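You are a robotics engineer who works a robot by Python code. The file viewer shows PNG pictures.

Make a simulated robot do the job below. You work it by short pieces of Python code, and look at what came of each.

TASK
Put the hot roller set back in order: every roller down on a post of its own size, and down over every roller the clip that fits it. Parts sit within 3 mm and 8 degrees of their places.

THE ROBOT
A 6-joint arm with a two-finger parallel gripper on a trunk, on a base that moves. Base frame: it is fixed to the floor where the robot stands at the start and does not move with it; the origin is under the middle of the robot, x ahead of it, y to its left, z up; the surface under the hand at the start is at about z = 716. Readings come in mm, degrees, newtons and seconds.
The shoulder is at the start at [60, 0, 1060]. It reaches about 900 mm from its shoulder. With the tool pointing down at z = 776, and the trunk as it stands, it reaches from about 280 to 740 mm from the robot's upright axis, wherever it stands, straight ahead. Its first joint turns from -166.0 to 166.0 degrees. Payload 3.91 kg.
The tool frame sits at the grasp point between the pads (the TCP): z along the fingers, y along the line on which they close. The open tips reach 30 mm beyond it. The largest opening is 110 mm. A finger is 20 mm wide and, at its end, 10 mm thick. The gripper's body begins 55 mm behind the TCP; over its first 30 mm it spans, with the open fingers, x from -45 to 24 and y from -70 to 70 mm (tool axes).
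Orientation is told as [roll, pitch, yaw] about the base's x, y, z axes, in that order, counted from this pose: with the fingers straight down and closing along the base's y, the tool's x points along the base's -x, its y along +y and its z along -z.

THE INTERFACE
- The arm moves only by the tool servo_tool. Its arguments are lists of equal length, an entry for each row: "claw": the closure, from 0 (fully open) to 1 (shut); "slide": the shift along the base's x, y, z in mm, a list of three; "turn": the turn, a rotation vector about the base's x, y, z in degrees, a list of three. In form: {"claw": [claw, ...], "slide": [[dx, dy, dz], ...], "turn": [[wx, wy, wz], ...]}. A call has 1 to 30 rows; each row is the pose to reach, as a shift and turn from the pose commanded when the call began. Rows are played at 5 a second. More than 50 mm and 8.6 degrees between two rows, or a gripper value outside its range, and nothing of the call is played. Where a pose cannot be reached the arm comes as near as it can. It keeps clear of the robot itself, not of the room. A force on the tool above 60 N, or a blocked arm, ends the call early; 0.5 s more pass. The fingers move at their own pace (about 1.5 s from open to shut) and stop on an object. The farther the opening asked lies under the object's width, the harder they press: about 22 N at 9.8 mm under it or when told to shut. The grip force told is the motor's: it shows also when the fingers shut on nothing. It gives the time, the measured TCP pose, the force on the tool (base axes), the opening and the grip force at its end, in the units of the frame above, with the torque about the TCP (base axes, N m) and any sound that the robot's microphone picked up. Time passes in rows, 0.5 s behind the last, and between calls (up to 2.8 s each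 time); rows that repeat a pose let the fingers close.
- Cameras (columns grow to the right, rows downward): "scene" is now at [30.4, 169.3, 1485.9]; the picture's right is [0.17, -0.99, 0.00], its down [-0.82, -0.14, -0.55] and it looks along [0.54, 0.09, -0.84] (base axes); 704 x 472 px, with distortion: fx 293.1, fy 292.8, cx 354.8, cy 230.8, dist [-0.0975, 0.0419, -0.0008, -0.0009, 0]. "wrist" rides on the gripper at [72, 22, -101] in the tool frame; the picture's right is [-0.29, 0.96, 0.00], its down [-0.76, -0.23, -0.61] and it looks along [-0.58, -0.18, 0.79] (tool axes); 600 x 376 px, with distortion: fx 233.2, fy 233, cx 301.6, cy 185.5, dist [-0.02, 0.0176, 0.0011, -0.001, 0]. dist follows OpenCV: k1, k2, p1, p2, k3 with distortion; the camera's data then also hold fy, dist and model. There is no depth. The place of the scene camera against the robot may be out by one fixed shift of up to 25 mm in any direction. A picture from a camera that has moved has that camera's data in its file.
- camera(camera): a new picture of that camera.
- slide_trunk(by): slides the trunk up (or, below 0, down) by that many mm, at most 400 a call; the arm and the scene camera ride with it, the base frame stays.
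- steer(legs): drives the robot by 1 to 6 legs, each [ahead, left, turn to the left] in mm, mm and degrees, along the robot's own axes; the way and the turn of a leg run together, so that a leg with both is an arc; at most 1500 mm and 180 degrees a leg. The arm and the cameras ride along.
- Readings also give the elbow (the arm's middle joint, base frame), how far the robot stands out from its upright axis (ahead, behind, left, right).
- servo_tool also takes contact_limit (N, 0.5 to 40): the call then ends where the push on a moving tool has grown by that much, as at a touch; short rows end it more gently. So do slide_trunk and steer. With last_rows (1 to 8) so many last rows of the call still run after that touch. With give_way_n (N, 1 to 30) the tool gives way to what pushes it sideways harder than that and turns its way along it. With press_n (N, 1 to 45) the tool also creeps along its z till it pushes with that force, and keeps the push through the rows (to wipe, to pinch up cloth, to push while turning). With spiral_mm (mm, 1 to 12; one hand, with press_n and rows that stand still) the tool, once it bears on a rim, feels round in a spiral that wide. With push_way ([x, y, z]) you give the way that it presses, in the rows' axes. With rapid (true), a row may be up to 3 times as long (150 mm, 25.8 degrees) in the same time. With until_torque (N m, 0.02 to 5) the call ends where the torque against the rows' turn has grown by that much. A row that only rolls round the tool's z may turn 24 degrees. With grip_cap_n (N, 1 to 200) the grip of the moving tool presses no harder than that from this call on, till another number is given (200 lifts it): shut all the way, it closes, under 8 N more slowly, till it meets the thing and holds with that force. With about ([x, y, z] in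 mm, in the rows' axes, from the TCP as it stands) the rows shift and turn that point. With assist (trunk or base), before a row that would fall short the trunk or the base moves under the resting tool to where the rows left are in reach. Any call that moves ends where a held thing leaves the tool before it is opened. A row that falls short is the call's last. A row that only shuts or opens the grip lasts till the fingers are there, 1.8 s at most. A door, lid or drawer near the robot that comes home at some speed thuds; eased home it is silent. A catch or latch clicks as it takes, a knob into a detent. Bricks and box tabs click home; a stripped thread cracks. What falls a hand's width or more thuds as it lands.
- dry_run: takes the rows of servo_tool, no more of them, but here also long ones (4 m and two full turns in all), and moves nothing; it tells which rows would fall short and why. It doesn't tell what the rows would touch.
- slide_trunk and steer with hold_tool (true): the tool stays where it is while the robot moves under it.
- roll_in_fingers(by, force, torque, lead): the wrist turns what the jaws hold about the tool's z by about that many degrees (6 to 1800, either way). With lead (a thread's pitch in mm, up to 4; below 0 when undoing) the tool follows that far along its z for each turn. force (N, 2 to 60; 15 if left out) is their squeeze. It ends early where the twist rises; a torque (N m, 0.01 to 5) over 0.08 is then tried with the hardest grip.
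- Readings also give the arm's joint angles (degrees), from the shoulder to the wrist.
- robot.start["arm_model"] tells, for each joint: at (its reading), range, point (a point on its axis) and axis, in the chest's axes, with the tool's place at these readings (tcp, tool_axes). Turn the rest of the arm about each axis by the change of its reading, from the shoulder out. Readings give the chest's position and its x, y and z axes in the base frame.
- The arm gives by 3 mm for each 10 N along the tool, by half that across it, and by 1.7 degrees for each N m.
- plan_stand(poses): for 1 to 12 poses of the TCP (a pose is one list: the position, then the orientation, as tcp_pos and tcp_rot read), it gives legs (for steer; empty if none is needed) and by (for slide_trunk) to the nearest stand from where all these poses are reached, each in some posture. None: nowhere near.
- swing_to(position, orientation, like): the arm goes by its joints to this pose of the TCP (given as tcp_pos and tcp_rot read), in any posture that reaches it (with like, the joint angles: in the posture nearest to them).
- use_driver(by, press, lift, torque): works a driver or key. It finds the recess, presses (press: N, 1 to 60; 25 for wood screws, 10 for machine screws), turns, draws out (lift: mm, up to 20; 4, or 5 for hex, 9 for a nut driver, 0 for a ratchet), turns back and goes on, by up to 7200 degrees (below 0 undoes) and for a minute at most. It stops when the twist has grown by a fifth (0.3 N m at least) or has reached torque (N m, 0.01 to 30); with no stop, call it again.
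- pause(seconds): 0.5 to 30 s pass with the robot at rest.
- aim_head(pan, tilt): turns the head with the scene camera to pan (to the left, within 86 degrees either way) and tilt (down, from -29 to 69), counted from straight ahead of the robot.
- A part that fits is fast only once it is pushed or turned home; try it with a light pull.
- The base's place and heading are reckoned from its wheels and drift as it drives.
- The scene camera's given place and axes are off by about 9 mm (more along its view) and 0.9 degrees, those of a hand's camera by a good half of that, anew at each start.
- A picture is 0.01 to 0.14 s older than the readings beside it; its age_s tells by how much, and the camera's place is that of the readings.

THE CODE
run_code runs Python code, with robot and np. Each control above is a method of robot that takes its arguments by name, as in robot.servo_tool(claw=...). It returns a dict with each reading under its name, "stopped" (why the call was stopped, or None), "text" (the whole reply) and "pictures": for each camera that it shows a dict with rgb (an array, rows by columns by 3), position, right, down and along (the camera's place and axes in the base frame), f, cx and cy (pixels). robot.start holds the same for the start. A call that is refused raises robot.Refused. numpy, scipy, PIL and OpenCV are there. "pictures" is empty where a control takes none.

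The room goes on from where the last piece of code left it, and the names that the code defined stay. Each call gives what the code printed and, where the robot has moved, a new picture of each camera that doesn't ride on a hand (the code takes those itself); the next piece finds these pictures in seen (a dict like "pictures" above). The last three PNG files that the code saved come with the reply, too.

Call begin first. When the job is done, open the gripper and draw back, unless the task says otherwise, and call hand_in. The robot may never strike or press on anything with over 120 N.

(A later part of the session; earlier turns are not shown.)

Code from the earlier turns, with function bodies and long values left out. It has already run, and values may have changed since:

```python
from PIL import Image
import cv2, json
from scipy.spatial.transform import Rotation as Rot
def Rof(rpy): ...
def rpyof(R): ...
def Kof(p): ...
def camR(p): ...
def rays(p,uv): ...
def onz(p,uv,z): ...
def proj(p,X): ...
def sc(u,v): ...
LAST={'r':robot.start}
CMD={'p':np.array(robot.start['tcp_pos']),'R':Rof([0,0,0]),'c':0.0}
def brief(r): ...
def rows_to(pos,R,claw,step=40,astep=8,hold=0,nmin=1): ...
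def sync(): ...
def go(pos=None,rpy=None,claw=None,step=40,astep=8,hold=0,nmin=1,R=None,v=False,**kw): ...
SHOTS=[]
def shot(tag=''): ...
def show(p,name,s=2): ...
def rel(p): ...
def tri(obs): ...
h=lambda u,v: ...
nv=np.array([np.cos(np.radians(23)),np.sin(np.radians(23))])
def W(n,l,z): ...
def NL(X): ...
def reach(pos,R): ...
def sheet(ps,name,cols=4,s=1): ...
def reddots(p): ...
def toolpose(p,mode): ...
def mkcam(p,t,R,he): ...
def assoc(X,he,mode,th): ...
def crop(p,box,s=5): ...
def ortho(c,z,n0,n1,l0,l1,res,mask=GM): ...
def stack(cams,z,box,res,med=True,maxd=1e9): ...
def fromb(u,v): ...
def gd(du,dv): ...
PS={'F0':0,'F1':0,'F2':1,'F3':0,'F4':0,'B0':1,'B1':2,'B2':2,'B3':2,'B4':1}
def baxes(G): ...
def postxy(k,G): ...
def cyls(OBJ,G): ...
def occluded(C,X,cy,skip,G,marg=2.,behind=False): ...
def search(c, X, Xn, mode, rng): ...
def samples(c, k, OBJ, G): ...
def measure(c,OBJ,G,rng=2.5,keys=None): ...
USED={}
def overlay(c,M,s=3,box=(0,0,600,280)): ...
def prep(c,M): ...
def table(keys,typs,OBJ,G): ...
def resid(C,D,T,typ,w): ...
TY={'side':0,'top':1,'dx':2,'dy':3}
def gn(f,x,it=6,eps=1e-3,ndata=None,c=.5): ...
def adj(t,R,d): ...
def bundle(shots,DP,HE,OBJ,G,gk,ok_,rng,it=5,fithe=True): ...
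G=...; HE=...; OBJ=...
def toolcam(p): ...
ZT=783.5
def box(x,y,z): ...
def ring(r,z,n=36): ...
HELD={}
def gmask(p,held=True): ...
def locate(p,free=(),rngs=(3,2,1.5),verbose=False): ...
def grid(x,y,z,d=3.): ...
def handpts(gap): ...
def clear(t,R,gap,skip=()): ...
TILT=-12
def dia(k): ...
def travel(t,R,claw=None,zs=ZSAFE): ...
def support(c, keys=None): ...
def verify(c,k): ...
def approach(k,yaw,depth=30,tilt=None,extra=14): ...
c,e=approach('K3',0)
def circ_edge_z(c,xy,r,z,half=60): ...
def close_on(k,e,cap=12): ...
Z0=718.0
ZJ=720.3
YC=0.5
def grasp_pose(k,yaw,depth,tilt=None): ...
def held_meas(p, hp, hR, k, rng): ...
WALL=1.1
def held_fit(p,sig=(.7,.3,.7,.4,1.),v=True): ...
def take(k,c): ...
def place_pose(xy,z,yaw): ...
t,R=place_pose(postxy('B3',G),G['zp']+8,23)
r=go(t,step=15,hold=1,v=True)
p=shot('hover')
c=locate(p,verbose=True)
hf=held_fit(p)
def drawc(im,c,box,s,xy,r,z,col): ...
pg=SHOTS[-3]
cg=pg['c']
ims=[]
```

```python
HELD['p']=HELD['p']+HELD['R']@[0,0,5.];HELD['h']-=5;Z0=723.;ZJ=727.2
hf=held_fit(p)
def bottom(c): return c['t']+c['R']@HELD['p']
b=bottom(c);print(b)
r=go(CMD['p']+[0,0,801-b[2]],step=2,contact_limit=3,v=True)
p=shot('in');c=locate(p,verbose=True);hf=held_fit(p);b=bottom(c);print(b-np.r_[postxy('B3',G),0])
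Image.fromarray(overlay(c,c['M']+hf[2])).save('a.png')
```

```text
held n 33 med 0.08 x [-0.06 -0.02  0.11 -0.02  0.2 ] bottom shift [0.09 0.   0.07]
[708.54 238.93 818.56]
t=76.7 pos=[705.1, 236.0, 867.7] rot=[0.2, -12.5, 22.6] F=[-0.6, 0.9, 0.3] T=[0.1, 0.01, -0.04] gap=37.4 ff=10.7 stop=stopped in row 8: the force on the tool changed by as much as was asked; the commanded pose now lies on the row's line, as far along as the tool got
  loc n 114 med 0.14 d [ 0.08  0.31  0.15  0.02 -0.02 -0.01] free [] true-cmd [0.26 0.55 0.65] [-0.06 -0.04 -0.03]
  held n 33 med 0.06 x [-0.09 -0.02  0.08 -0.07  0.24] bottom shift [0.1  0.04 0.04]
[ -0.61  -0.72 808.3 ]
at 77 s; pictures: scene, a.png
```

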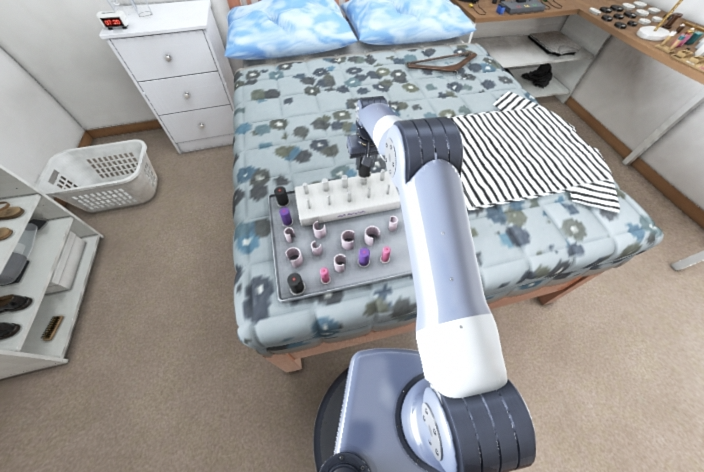

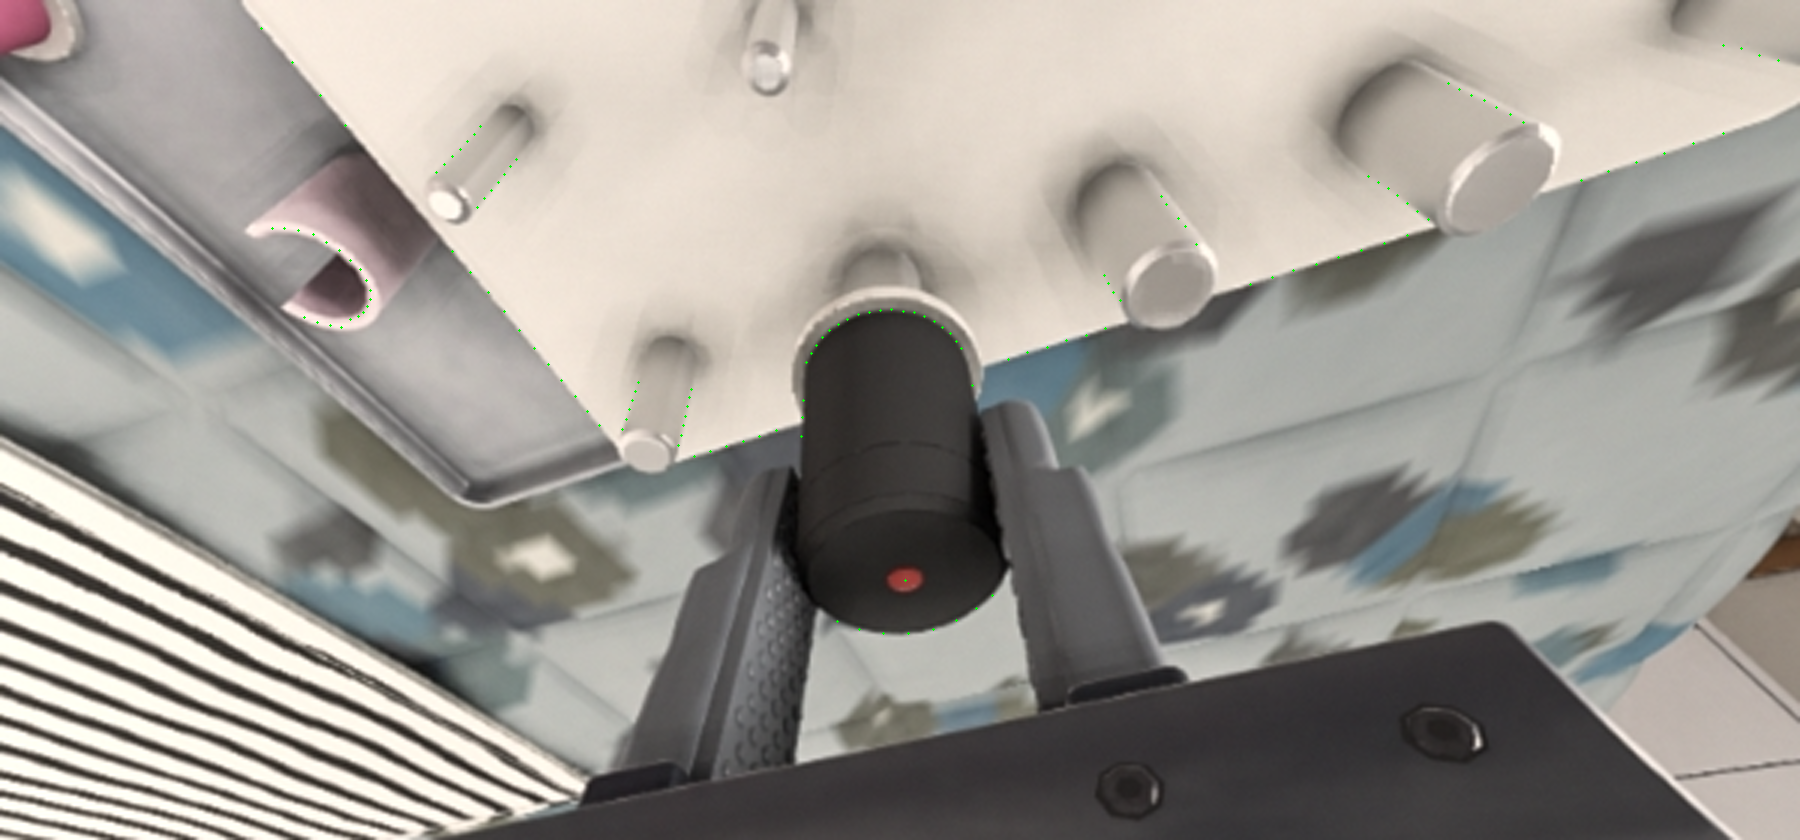

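```python
tgt=postxy('B3',G)
for i in range(3):
    e=np.r_[tgt-b[:2],810-b[2]]
    r=go(CMD['p']+e,hold=1,v=True)
    p=shot('in');c=locate(p,verbose=True);b=bottom(c);print(b-np.r_[tgt,0])
    if np.linalg.norm(b[:2]-tgt)<.4:break
r=go(CMD['p']+[0,0,801-b[2]],step=1.5,contact_limit=4,v=True)
p=shot('in');c=locate(p,verbose=True);hf=held_fit(p);b=bottom(c);print(b-np.r_[tgt,0])
```

```text
t=77.1 pos=[704.5, 235.0, 869.8] rot=[0.1, -12.5, 22.6] F=[-1.1, 0.4, -0.4] T=[0.06, 0.05, 0.0] gap=37.4 ff=11.5 stop=None
  loc n 112 med 0.12 d [ 0.75 -0.07  0.05  0.02 -0.03 -0.01] free [] true-cmd [-0.26 -1.55  0.3 ] [-0.06 -0.1   0.  ]
[ -0.47  -2.1  809.66]
t=77.6 pos=[705.6, 238.6, 871.3] rot=[0.0, -12.5, 22.7] F=[-0.2, -0.2, 0.1] T=[0.0, -0.01, 0.01] gap=37.4 ff=10.8 stop=None
  loc n 116 med 0.19 d [ 0.77 -0.78  0.28 -0.02 -0.02 -0.05] free [] true-cmd [ 0.14 -1.23  1.5 ] [-0.25 -0.1  -0.03]
[  0.41   0.12 811.19]
t=78.1 pos=[706.2, 238.2, 870.5] rot=[0.1, -12.5, 22.6] F=[-0.5, -0.4, -0.4] T=[0.03, 0.01, 0.0] gap=37.4 ff=10.7 stop=None
  loc n 115 med 0.14 d [ 0.37 -0.67  1.   -0.02 -0.03  0.  ] free [] true-cmd [ 0.44 -0.94  1.86] [-0.17 -0.05  0.02]
[  0.25   0.39 810.36]
t=79.8 pos=[706.5, 238.3, 861.2] rot=[0.0, -12.4, 22.6] F=[-0.2, -1.4, -0.4] T=[-0.02, 0.01, 0.0] gap=37.4 ff=11.0 stop=None
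  loc n 110 med 0.16 d [-0.14 -1.05  0.56 -0.05 -0.01 -0.01] free [] true-cmd [ 0.42 -0.66  2.57] [-0.27 -0.03 -0.03]
  held n 33 med 0.1 x [ 0.26  0.02 -0.16 -0.17  0.8 ] bottom shift [ 0.88  0.15 -0.31]
[  0.2    0.55 801.71]
at 80 s; pictures: scene
```

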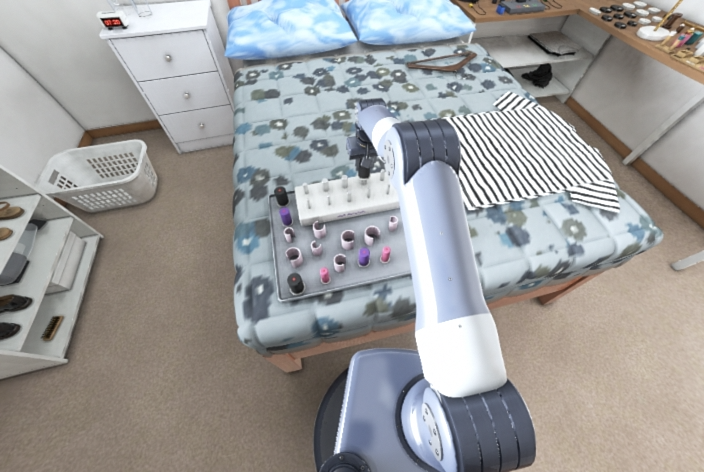

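```python
r=go(CMD['p']+[-.5,-.5,767-b[2]],step=3,contact_limit=5,v=True)
p=shot('in');c=locate(p,verbose=True);hf=held_fit(p);b=bottom(c);print(b-np.r_[tgt,0])
if not r['stopped']:
    r=go(CMD['p']+[0,0,-8],step=1,contact_limit=3,v=True)
    p=shot('in');c=locate(p,verbose=True);hf=held_fit(p);b=bottom(c);print(b-np.r_[tgt,0])
print(r['text'])
Image.fromarray(overlay(c,c['M']+hf[2])).save('a.png')
```

```text
t=82.7 pos=[705.4, 238.5, 826.5] rot=[0.0, -12.5, 22.6] F=[0.3, -0.9, 1.6] T=[-0.02, -0.02, -0.02] gap=37.4 ff=10.6 stop=None
  loc n 91 med 0.14 d [ 0.17 -0.97  0.52 -0.01  0.01  0.01] free [] true-cmd [ 0.47 -0.3   2.22] [-0.24 -0.11 -0.03]
  held n 33 med 0.09 x [ 0.26  0.01 -0.12 -0.16  0.74] bottom shift [ 0.83  0.13 -0.26]
[ -0.16   0.45 766.66]
t=83.7 pos=[705.5, 238.2, 826.5] rot=[0.1, -12.6, 22.6] F=[0.3, 0.8, 0.9] T=[0.0, -0.02, 0.02] gap=37.4 ff=10.5 stop=stopped in row 3: the force on the tool changed by as much as was asked; the commanded pose now lies on the row's line, as far along as the tool got
  loc n 87 med 0.15 d [ 0.15 -1.01  0.5  -0.02  0.02  0.  ] free [] true-cmd [ 0.35 -0.61  0.19] [-0.09  0.01  0.01]
  held n 33 med 0.09 x [ 0.25  0.02 -0.13 -0.16  0.76] bottom shift [ 0.84  0.14 -0.26]
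[ -0.03   0.24 766.64]
time_s: 83.7
tcp_pos: [705.5, 238.2, 826.5]
tcp_rot: [0.1, -12.6, 22.6]
force: [0.3, 0.8, 0.9]
torque: [0.0, -0.02, 0.02]
finger_gap: 37.4
finger_force: 10.5
joint angles: [-20.0, 74.7, 0.0, 37.9, 0.7, 54.7, -3.0]
elbow: [381.5, 118.0, 1183.7]
joints allow a turn about the tool's z of: [170.0, -170.0]
trunk travel left (down, up): [-500.0, 90.0]
robot x, y, heading: [-0.9, -1.4, -0.1]
stands out: [740.0, 296.0, 296.0, 296.0]
chest position: [1.6, 1.1, 1059.2]
chest axes: [[1.0, 0.0, -0.0012], [0.0, 1.0, -0.001], [0.0012, 0.001, 1.0]]
head pan, tilt: [9.9, 56.8]
stopped in row 3: the force on the tool changed by as much as was asked; the commanded pose now lies on the row's line, as far along as the tool got
at 84 s; pictures: scene, a.png
```

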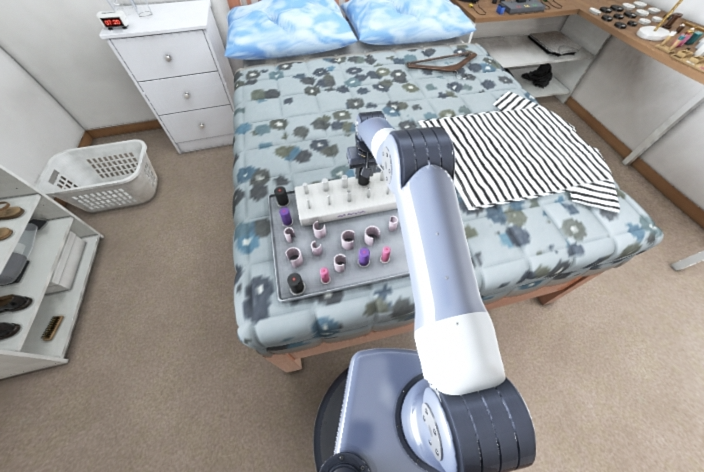

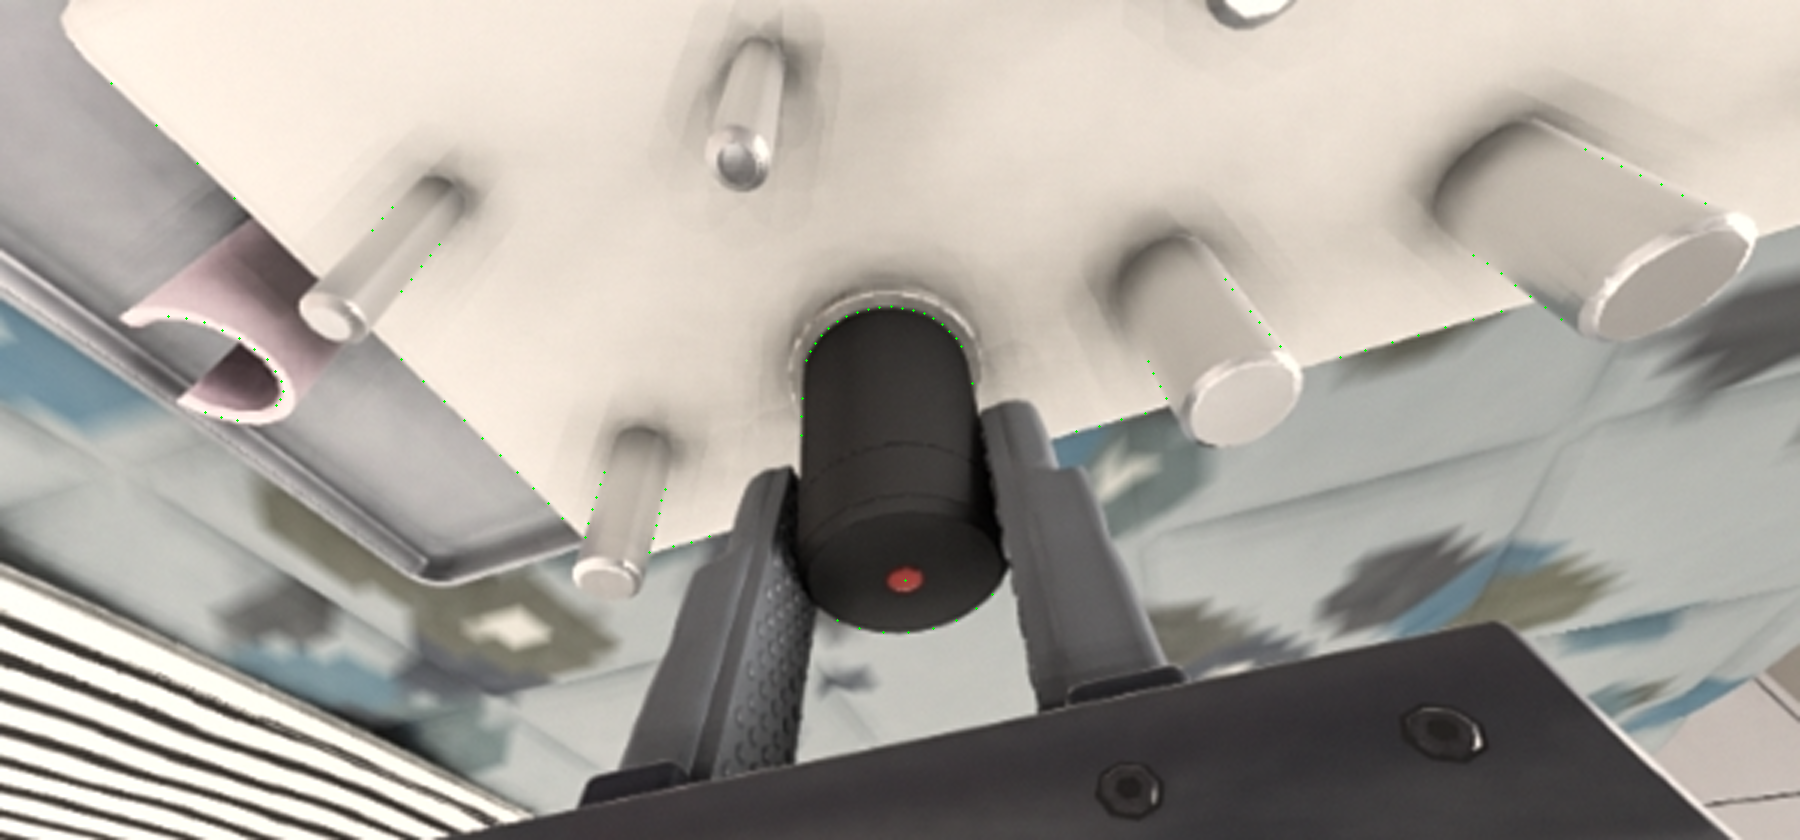

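```python
for k in('B1','B2','B4','F4'):
    print(k,[round(float(circ_edge_z(c,postxy(k,G),G['rp%d'%PS[k]],z,45)),1) for z in(763,765,767)])
def release(k,post,dz,extra=8):
    g=dia(k)+extra
    r=go(claw=1-g/110,hold=2,v=True)
    o=OBJ[k];o.update(xy=postxy(post,G),dz=dz,held=False,post=post);o['with']=(post,'base');HELD.clear()
    if o['kind']=='rol': USED[post]=k
    r=go(CMD['p']+[0,0,45],step=5,contact_limit=4);assert not r['stopped']
release('K3','B3',43.6)
p=shot('rel');c=locate(p,['K3'],verbose=True);print(support(c));print('junction',circ_edge_z(c,c['free']['K3'],19,770.8))
Image.fromarray(overlay(c,c['M'])).save('a.png')
```

```text
B1 [764.7, 764.8, 765.2]
B2 [763.7, 764.0, 764.5]
B4 [764.2, 764.3, 764.4]
F4 [764.5, 764.6, 764.8]
t=84.6 pos=[705.4, 238.9, 826.4] rot=[0.1, -12.5, 22.6] F=[0.4, -0.1, -0.5] T=[-0.03, 0.01, 0.04] gap=46.5 ff=0.1 stop=None
  loc n 151 med 0.14 d [ 0.15 -0.93  0.6  -0.05 -0.01  0.01] free [-0.84  0.08] true-cmd [ 0.24 -1.03  1.68] [-0.12  0.06  0.05]
{'K3': (30, 30), 's4': (20, 20)}
junction 772.009293333192
at 87 s; pictures: scene, a.png
```

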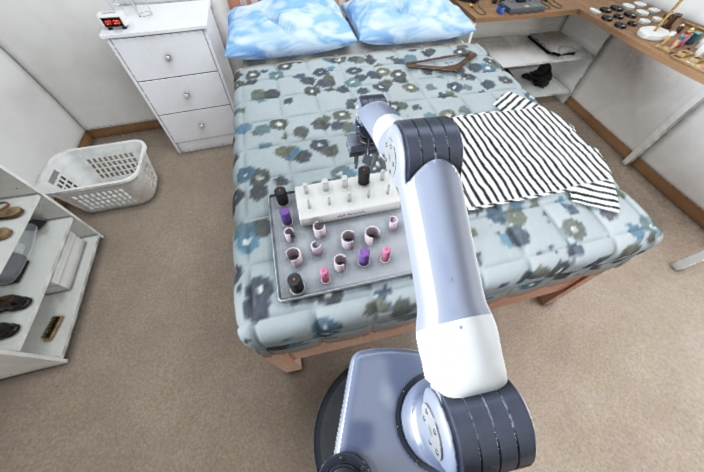

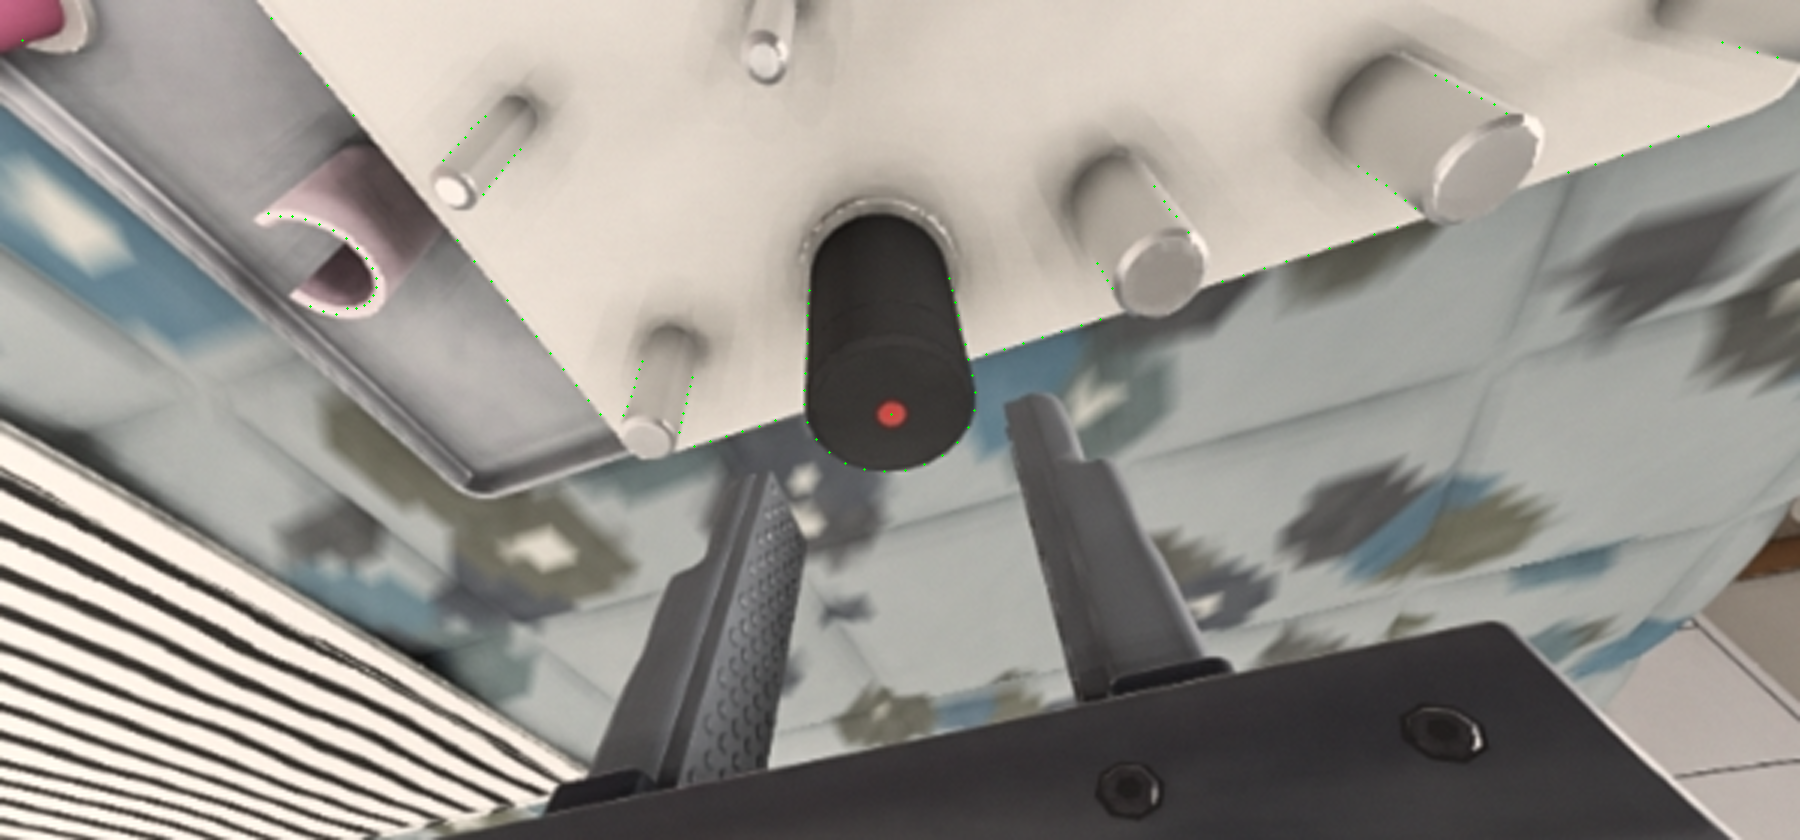

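```python
import warnings;warnings.filterwarnings('ignore')
def go(pos=None,rpy=None,claw=None,step=40,astep=8,hold=0,nmin=1,R=None,v=False,**kw):
    pos=CMD['p'].copy() if pos is None else np.array(pos,float)
    if R is None: R=CMD['R'] if rpy is None else Rof(rpy)
    claw=CMD['c'] if claw is None else claw
    rows=rows_to(pos,R,claw,step,astep,hold,nmin);w=Rot.from_matrix(R@CMD['R'].T).as_rotvec()
    if len(rows['claw'])>30:
        r=go((pos+CMD['p'])/2,None,claw,step,astep,0,1,Rot.from_rotvec(w/2).as_matrix()@CMD['R'],v,**kw)
        if r['stopped']: return r
        return go(pos,None,claw,step,astep,hold,1,R,v,**kw)
    r=robot.servo_tool(**rows,**kw); LAST['r']=r;CMD['c']=claw
    if r['stopped'] and "on the row's line" in r['stopped'] and np.linalg.norm(pos-CMD['p'])>.1:
        d=pos-CMD['p'];f=np.clip((np.array(r['tcp_pos'])-CMD['p'])@d/(d@d),0,1)
        CMD['p']=CMD['p']+f*d;CMD['R']=Rot.from_rotvec(w*f).as_matrix()@CMD['R']
    elif r['stopped'] or 'press_n' in kw or 'give_way_n' in kw: sync()
    else: CMD['p']=pos;CMD['R']=R
    if v or r['stopped']: print('  '+brief(r)[:170])
    return r
ZSAFE=915;G['zp']=808.3;DZ=43.4
def travel(t,R,claw=None,zs=915):
    if CMD['p'][2]<zs-1:
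        r=go(np.r_[CMD['p'][:2],zs],step=25);assert not r['stopped']
    ok,tx=reach(np.r_[t[:2],max(zs,t[2])],R);assert ok,tx
    r=go(np.r_[t[:2],max(zs,t[2])],R=R,claw=claw,step=35,astep=7);assert not r['stopped']
def pick(k,yaw,depth=30,tilt=None,extra=14,cap=12):
    c,e=approach(k,yaw,depth,tilt,extra);assert np.linalg.norm(e)<5
    r=close_on(k,e,cap);assert abs(r['finger_gap']-dia(k))<3.5,'gap'
    p=shot('grasp');c=locate(p,[k],verbose=True);take(k,c);HELD['base']=held_fit(p)
    r=go(CMD['p']+[0,0,(50 if OBJ[k]['kind']=='rol' else 65)],step=6,v=True);assert not r['stopped']
    p=shot('lift');hf=held_fit(p);assert len(hf[2])>12 and np.linalg.norm(hf[0]-HELD['p'])<3
    return p
BIAS=np.r_[-.4*nv]
def look(tgt,free=()):
    p=shot('place');c=locate(p,free);hp,hR,M,x=held_fit(p,v=False);b=c['t']+c['R']@hp;ax=c['R']@hR[:,2]
    if free: tgt=c['free'][free[0]]
    print('   n',len(c['M']),len(M),'bottom err nl',NL(b[:2]-tgt),'z',b[2].round(1),'lean nl',NL(np.degrees(ax[:2])),'slip',hp-HELD['p'],'F',LAST['r']['force'])
    c['HM']=M;return c,b,ax,tgt
def place_roller(k,post,yaw=23):
    assert PS[post]==OBJ[k]['s'] and post not in USED
    tgt=postxy(post,G)+BIAS;top=G['zp']
    t,R=place_pose(tgt,Z0+DZ,yaw);cl=clear(t,R,dia(k)+8,(post,));print('place',k,post,'clear',cl);assert cl[0][0]>2.5 and cl[1][0]>6
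    ok,tx=reach(t,R);assert ok,tx
    t,R=place_pose(tgt,top+12,yaw);travel(t,R);r=go(t,step=12,hold=1);assert not r['stopped']
    c,b,ax,_=look(tgt);s=support(c,[a for a in PS if a not in USED]);print('  posts',s)
    assert len(c['M'])>50 and np.linalg.norm(b[:2]-tgt)<6
    return insert(k,post,tgt,top,Z0+DZ,c,b,ax)
def insert(k,post,tgt,top,seat,c,b,ax,free=()):
    for attempt in range(4):
        for i in range(5):
            e=np.r_[tgt-b[:2],top+3-b[2]]
            if i>0 and np.linalg.norm(e[:2])<.45: break
            Rn=CMD['R']
            if i==0 and np.degrees(np.linalg.norm(ax[:2]))>.5:
                Q=Rot.from_rotvec(np.cross(ax,[0,0,1.])).as_matrix();Rn=Q@CMD['R'];v=b-c['t'];e=e-(Q@v-v)
            r=go(CMD['p']+e*(1 if i<2 else .8),R=Rn,step=4,hold=1);assert not r['stopped']
            c,b,ax,tg=look(tgt,free);tgt=tg
        r=go(CMD['p']+[0,0,top-8-b[2]],step=1.5,contact_limit=4)
        c,b,ax,_=look(tgt)
        if b[2]<top-4: break
        r=go(CMD['p']+[0,0,4],hold=1);c,b,ax,tgt=look(tgt,free)
    else: raise RuntimeError('no entry')
    for i in range(4):
        if b[2]<seat+5: break
        e=np.clip(tgt-b[:2],-.7,.7)*.7
        r=go(CMD['p']+np.r_[e,seat+3-b[2]],step=3,contact_limit=5);c,b,ax,_=look(tgt)
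    assert b[2]<seat+6,'stuck'
    r=go(CMD['p']+[0,0,seat-5-b[2]],step=1,contact_limit=3);c,b,ax,_=look(tgt)
    Image.fromarray(overlay(c,c['M']+c['HM'],2.5)).save(k+'.png')
    assert abs(b[2]-seat)<2 and r['stopped'],'seat'
    LOG.append((k,post,b.copy()));return c,b
LOG=[]
for y in(45,55,68): print(y,clear(*grasp_pose('K1',y,28,-22),52,('K1',)),reach(*grasp_pose('K1',y,28,-22))[0])
p=pick('K1',50,28,-22);show(p,'a.png')
```

```text
45 [(8.9, 'base'), (17.0, 'B0')] True
55 [(10.3, 'base'), (17.1, 'B0')] True
68 [(13.7, 'base'), (9.7, 'F0')] True
approach K1 clear [(9.5, 'base'), (17.0, 'B0')]
  loc n 55 med 0.15 d [ 0.18  0.09  0.44 -0.01 -0.01  0.  ] free [-0.14 -0.52] true-cmd [0.35 0.28 0.13] [-0.31  0.16  0.17]
  support K1 (28, 30) bad {}
  loc n 53 med 0.25 d [ 0.46 -0.16  0.01 -0.03 -0.02  0.02] free [-0.52  0.55] true-cmd [-0.25  0.13  0.71] [-0.34  0.21  0.11]
  err tool [-0.33  0.39  0.75] {'K1': (27, 28)}
  t=95.0 pos=[609.1, 491.6, 784.4] rot=[-0.4, -21.8, 50.2] F=[0.1, -0.1, 0.4] T=[0.0, 0.01, 0.03] gap=37.5 ff=10.3 stop=None
  loc n 37 med 0.18 d [ 0.04  0.13  0.18 -0.01  0.02 -0.02] free [0.31 0.09] true-cmd [0.22 0.14 0.08] [-0.43 -0.08  0.06]
  held n 34 med 0.14 x [ 0.58  0.16 -0.63  0.11  0.53] bottom shift [ 0.99  0.08 -0.79]
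  t=97.3 pos=[609.7, 491.9, 834.3] rot=[-0.3, -21.8, 50.3] F=[-0.6, -0.1, -1.0] T=[0.01, 0.04, -0.03] gap=37.5 ff=10.4 stop=None
  held n 34 med 0.12 x [ 0.52  0.13 -0.53  0.13  0.66] bottom shift [ 1.04  0.03 -0.73]
at 97 s; pictures: scene, a.png
```

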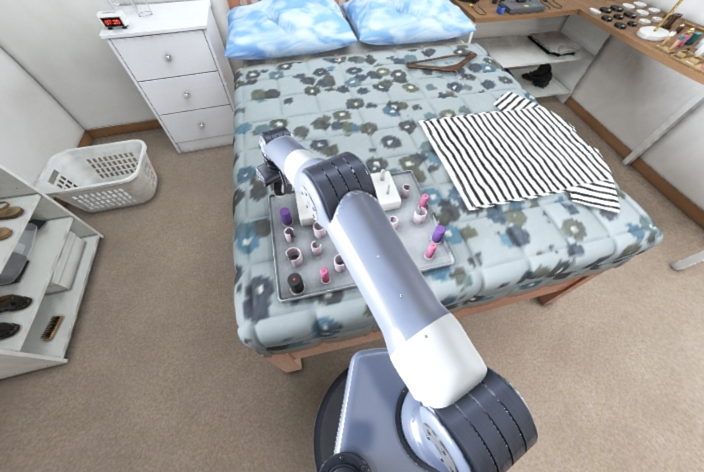

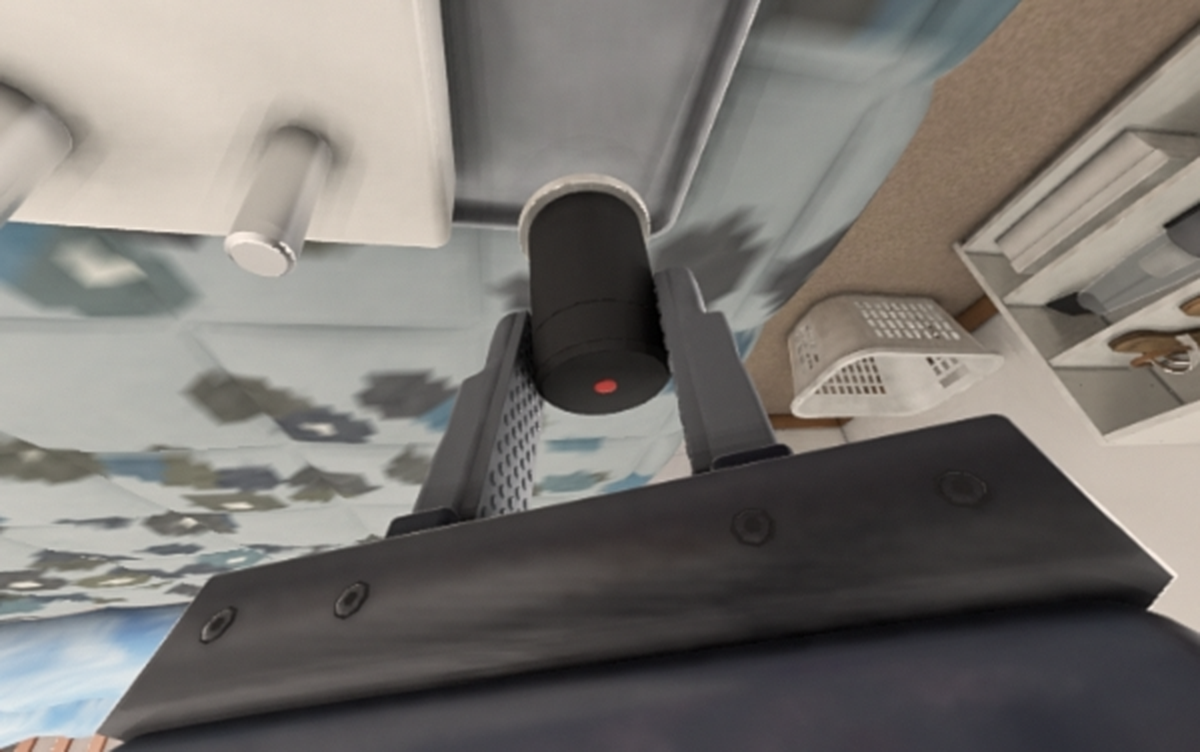

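```python
c,b=place_roller('K1','B2')
release('K1','B2',DZ)
def after(k):
    p=shot('rel');c=locate(p,[k]);s=support(c);print('  after',k,NL(c['free'][k]-OBJ[k]['xy']),s.get(k),'bad',{a:v for a,v in s.items() if v[0]<.5*v[1] and v[1]>=8});show(p,k+'_after.png',2);return c
c=after('K1')
```

```text
place K1 B2 clear [(6.7, 'K3'), (51.4, 'K3')]
   n 116 34 bottom err nl [-0.93  0.01] z 821.5 lean nl [1.11 0.14] slip [ 1.03  0.06 -0.7 ] F [0.7, -0.2, -0.8]
  posts {'F3': (8, 14), 'F4': (11, 14), 'B0': (14, 14), 'B1': (6, 14), 'B2': (0, 4), 'B4': (11, 14)}
   n 114 34 bottom err nl [-0.29 -0.56] z 812.2 lean nl [-0.1   0.08] slip [ 1.04  0.04 -0.7 ] F [0.1, 0.7, 0.6]
   n 114 34 bottom err nl [-0.23 -0.62] z 811.0 lean nl [-0.08  0.12] slip [ 1.05  0.05 -0.71] F [0.1, -0.5, -0.1]
   n 119 34 bottom err nl [0.19 0.01] z 810.6 lean nl [-0.02  0.1 ] slip [ 1.05  0.05 -0.71] F [0.5, 0.0, 0.0]
   n 114 34 bottom err nl [-0.46  0.04] z 800.4 lean nl [0.3  0.11] slip [ 1.3   0.05 -0.87] F [-0.5, -0.5, -0.9]
   n 92 34 bottom err nl [-0.4   0.21] z 768.8 lean nl [0.38 0.07] slip [ 1.43  0.06 -0.97] F [-0.6, -0.5, 0.2]
  t=108.6 pos=[677.4, 295.2, 826.0] rot=[-0.4, -22.4, 23.1] F=[-1.0, 0.2, 1.0] T=[0.05, 0.05, -0.04] gap=37.5 ff=10.0 stop=stopped in row 5: the force on the tool changed b
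   n 89 34 bottom err nl [-0.3   0.32] z 766.3 lean nl [ 0.63 -0.01] slip [ 1.67  0.09 -1.16] F [-1.0, 0.2, 1.0]
  t=109.6 pos=[679.2, 296.1, 826.3] rot=[-0.4, -22.3, 23.1] F=[0.0, 0.3, -0.5] T=[0.01, 0.02, -0.01] gap=45.6 ff=0.1 stop=None
  after K1 [-0.29  0.17] (29, 29) bad {}
at 112 s; pictures: scene, K1.png, K1_after.png
```

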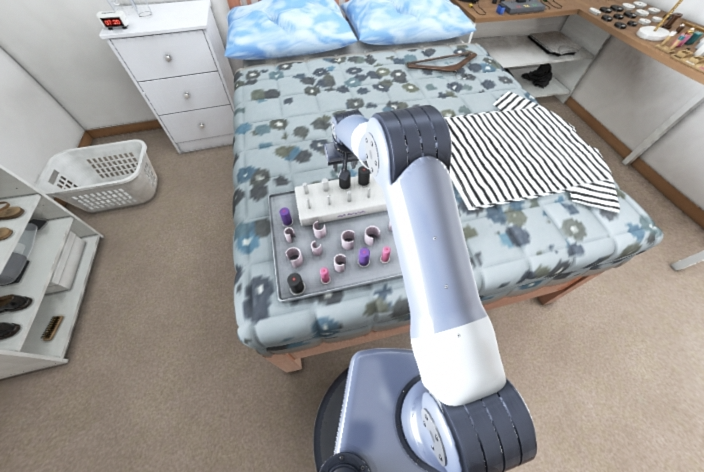

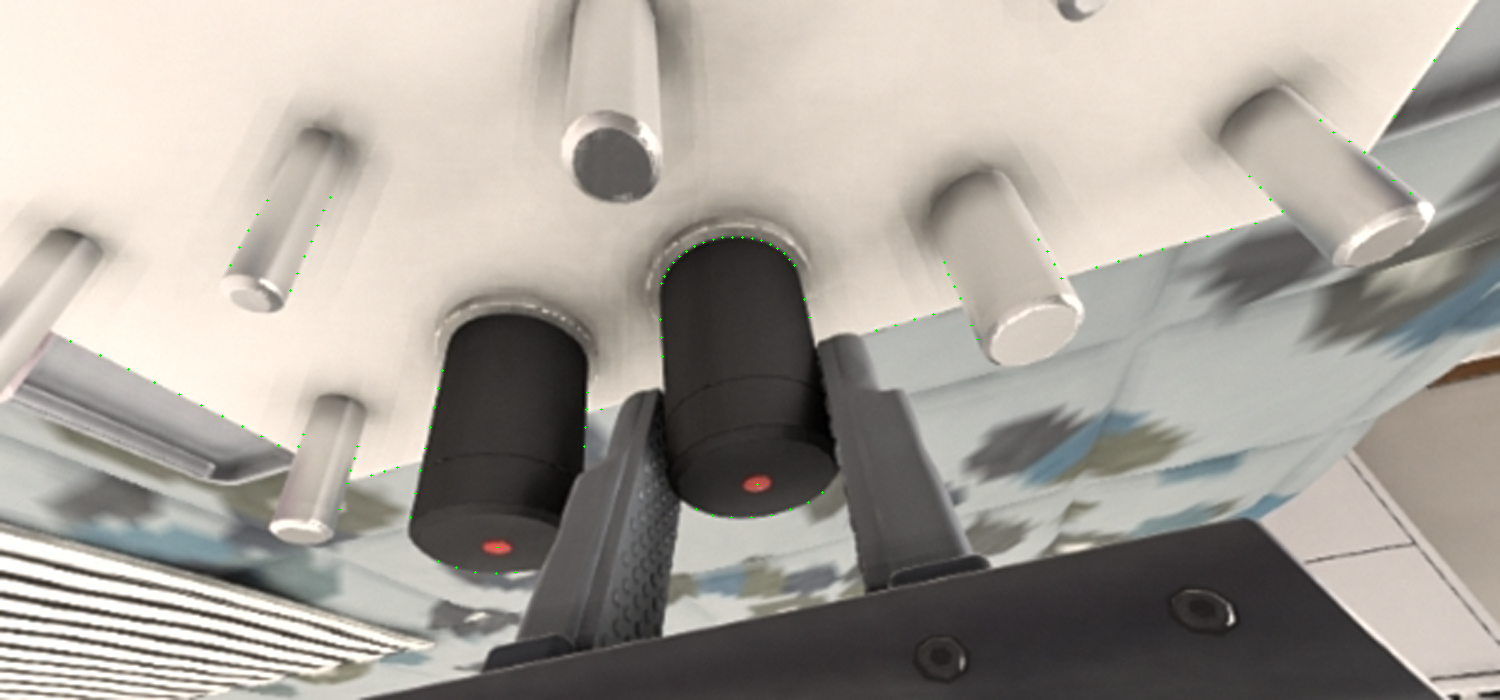

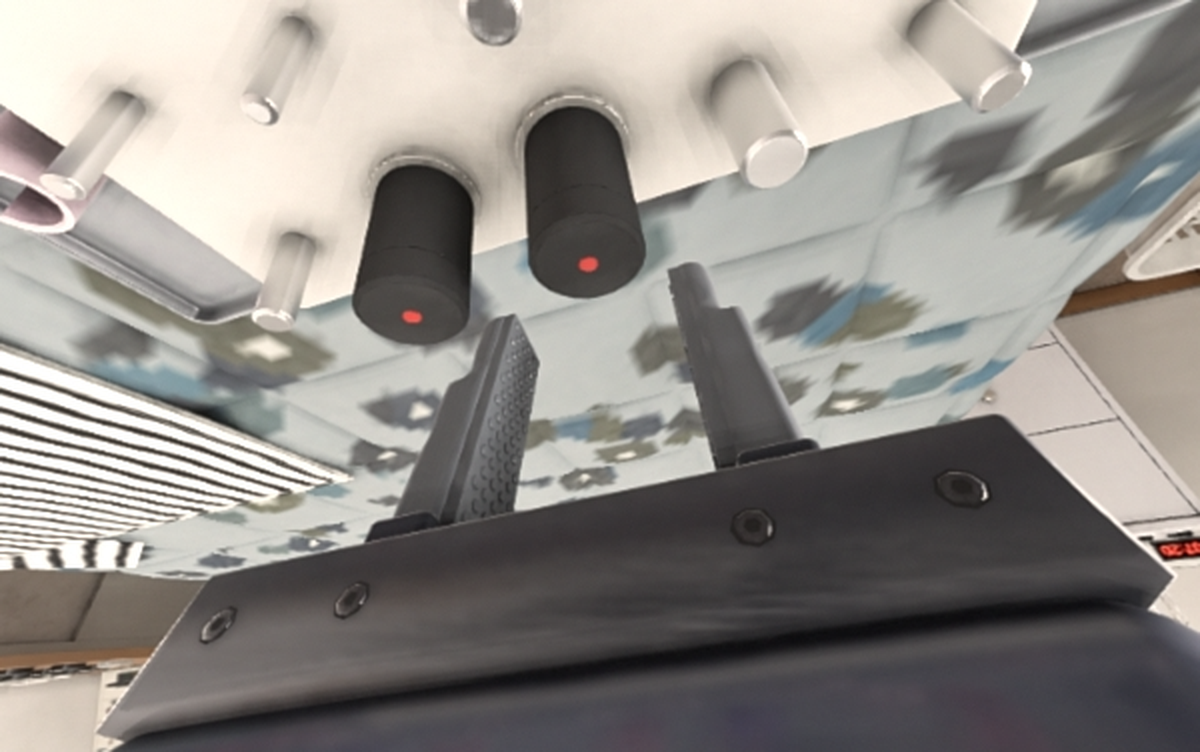

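```python
BIAS=-.6*nv
def do_roller(k,post,yaw,tilt=None):
    pick(k,yaw,28,tilt);place_roller(k,post);release(k,post,DZ);return after(k)
do_roller('K2','B1',35)
do_roller('V1','B0',45,-14);
```

```text
approach K2 clear [(27.6, 'P1'), (53.2, 'P1')]
  loc n 203 med 0.16 d [ 0.17 -0.02  0.41  0.02  0.02  0.07] free [-0.41  0.2 ] true-cmd [0.46 1.01 1.35] [-0.26  0.05  0.06]
  support K2 (30, 30) bad {}
  loc n 119 med 0.12 d [ 0.29  1.05  0.52 -0.06 -0.06  0.06] free [ 0.38 -0.08] true-cmd [1.22 0.15 2.31] [-0.29  0.03  0.01]
  err tool [0.07 0.86 0.98] {'K2': (27, 28)}
  t=122.8 pos=[321.0, 361.9, 784.8] rot=[0.0, -11.7, 35.1] F=[0.1, -0.4, 0.2] T=[0.01, 0.0, -0.03] gap=37.5 ff=10.9 stop=None
  loc n 101 med 0.18 d [ 0.15  0.77  0.68 -0.07 -0.1   0.05] free [ 1.34 -0.39] true-cmd [ 1.04 -0.23  1.7 ] [-0.21  0.16  0.08]
  held n 33 med 0.11 x [ 0.13  0.29 -0.13 -0.1   1.08] bottom shift [ 1.01  0.38 -0.3 ]
  t=125.1 pos=[320.2, 363.3, 833.6] rot=[0.0, -11.7, 35.1] F=[1.1, 0.4, -0.1] T=[0.01, 0.03, 0.01] gap=37.5 ff=11.3 stop=None
  held n 33 med 0.09 x [ 0.11  0.29 -0.12 -0.1   1.15] bottom shift [ 1.06  0.37 -0.3 ]
place K2 B1 clear [(6.9, 'K1'), (54.2, 'K1')]
   n 136 33 bottom err nl [-0.24 -1.65] z 821.7 lean nl [1.4  0.08] slip [ 1.07  0.39 -0.3 ] F [1.2, 0.4, 0.8]
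  posts {'F1': (0, 10), 'F2': (6, 14), 'F3': (14, 14), 'F4': (8, 12), 'B0': (14, 14), 'B4': (9, 11)}
   n 126 33 bottom err nl [-0.63  0.67] z 810.9 lean nl [-0.08 -0.04] slip [ 1.07  0.38 -0.3 ] F [-1.0, 0.3, 0.1]
   n 125 33 bottom err nl [-0.33  0.52] z 811.6 lean nl [-0.07 -0.06] slip [ 1.07  0.38 -0.3 ] F [0.3, 0.4, 0.0]
   n 128 33 bottom err nl [-0.42  0.07] z 811.8 lean nl [-0.06 -0.02] slip [ 1.07  0.37 -0.29] F [-0.1, 1.0, -1.2]
   n 118 33 bottom err nl [-0.65  0.12] z 800.7 lean nl [-0.08 -0.07] slip [ 1.06  0.39 -0.25] F [0.7, -0.8, 0.1]
   n 99 33 bottom err nl [ 0.08 -0.04] z 769.5 lean nl [-0.07 -0.16] slip [ 1.05  0.38 -0.22] F [-0.2, 1.5, 1.5]
  t=138.5 pos=[652.5, 355.1, 828.1] rot=[-0.2, -12.9, 23.2] F=[-0.3, 0.8, 1.3] T=[-0.01, 0.05, 0.05] gap=37.5 ff=10.9 stop=stopped in row 6: the force on the tool changed b
   n 96 33 bottom err nl [ 0.14 -0.01] z 766.3 lean nl [-0.02 -0.12] slip [ 1.11  0.38 -0.23] F [-0.3, 0.8, 1.3]
  t=139.5 pos=[652.5, 354.8, 827.9] rot=[-0.2, -12.8, 23.2] F=[0.2, 0.4, 0.1] T=[0.03, 0.03, -0.01] gap=45.5 ff=0.0 stop=None
  after K2 [-0.74 -0.05] (30, 30) bad {}
approach V1 clear [(6.9, 'base'), (26.6, 'F0')]
  loc n 131 med 0.21 d [-0.59  0.74  0.4  -0.04 -0.02  0.14] free [-1.48 -0.17] true-cmd [-0.15 -0.11  0.64] [-0.38  0.29  0.25]
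  support V1 (29, 29) bad {}
  loc n 91 med 0.29 d [-0.31  0.64  0.17 -0.    0.06  0.09] free [-0.33 -0.28] true-cmd [-0.51 -0.8   0.95] [-0.23  0.21  0.45]
  err tool [-0.22  0.26  0.37] {'V1': (26, 26)}
  t=149.4 pos=[531.7, 453.8, 784.8] rot=[0.1, -14.0, 45.2] F=[0.4, 0.2, 0.2] T=[-0.01, -0.04, 0.03] gap=29.5 ff=11.3 stop=None
  loc n 76 med 0.31 d [-0.47  0.57 -0.52  0.02  0.06  0.05] free [-0.16  0.05] true-cmd [-0.54 -0.52  0.7 ] [-0.36  0.39  0.46]
  held n 32 med 0.07 x [-0.12 -0.01  0.09 -0.03  0.73] bottom shift [ 0.47  0.01 -0.05]
  t=151.6 pos=[531.3, 454.0, 835.6] rot=[0.0, -13.9, 45.2] F=[0.3, -0.4, 0.3] T=[-0.03, 0.02, 0.02] gap=29.5 ff=11.0 stop=None
  held n 28 med 0.06 x [-0.1  -0.03 -0.03 -0.13  0.83] bottom shift [ 0.57  0.07 -0.19]
place V1 B0 clear [(10.1, 'K2'), (53.0, 'K2')]
   n 129 25 bottom err nl [-1.59 -1.04] z 821.8 lean nl [1.11 0.06] slip [ 0.55  0.05 -0.18] F [0.1, -0.7, 0.0]
  posts {'F0': (0, 8), 'F1': (13, 14), 'F2': (11, 14), 'F3': (10, 10), 'B4': (3, 7)}
   n 119 27 bottom err nl [ 0.65 -0.48] z 811.3 lean nl [ 0.23 -0.25] slip [ 0.59  0.08 -0.21] F [-0.1, 0.4, -0.6]
   n 118 27 bottom err nl [ 0.08 -0.01] z 810.5 lean nl [ 0.23 -0.19] slip [ 0.61  0.1  -0.22] F [0.2, 0.1, 0.7]
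   n 115 28 bottom err nl [0.08 0.44] z 800.3 lean nl [0.48 0.05] slip [ 0.79  0.04 -0.22] F [-1.2, -0.1, -1.1]
   n 90 32 bottom err nl [-0.04 -0.14] z 769.7 lean nl [ 0.25 -0.01] slip [ 0.81  0.01 -0.21] F [-0.6, -0.2, -0.2]
  t=162.6 pos=[627.9, 413.3, 829.2] rot=[0.2, -14.8, 23.1] F=[-0.3, 0.6, 0.9] T=[0.08, 0.0, 0.03] gap=29.5 ff=10.9 stop=stopped in row 7: the force on the tool changed by a
   n 87 32 bottom err nl [-0.22 -0.2 ] z 766.6 lean nl [ 0.29 -0.11] slip [ 0.82  0.02 -0.21] F [-0.3, 0.6, 0.9]
  t=163.6 pos=[628.0, 412.9, 829.0] rot=[0.1, -14.8, 23.1] F=[-0.4, -0.5, 0.5] T=[0.01, -0.01, -0.02] gap=38.5 ff=0.0 stop=None
  after V1 [-0.63 -0.26] (29, 29) bad {}
at 166 s; pictures: scene, K2_after.png, V1.png, V1_after.png
```

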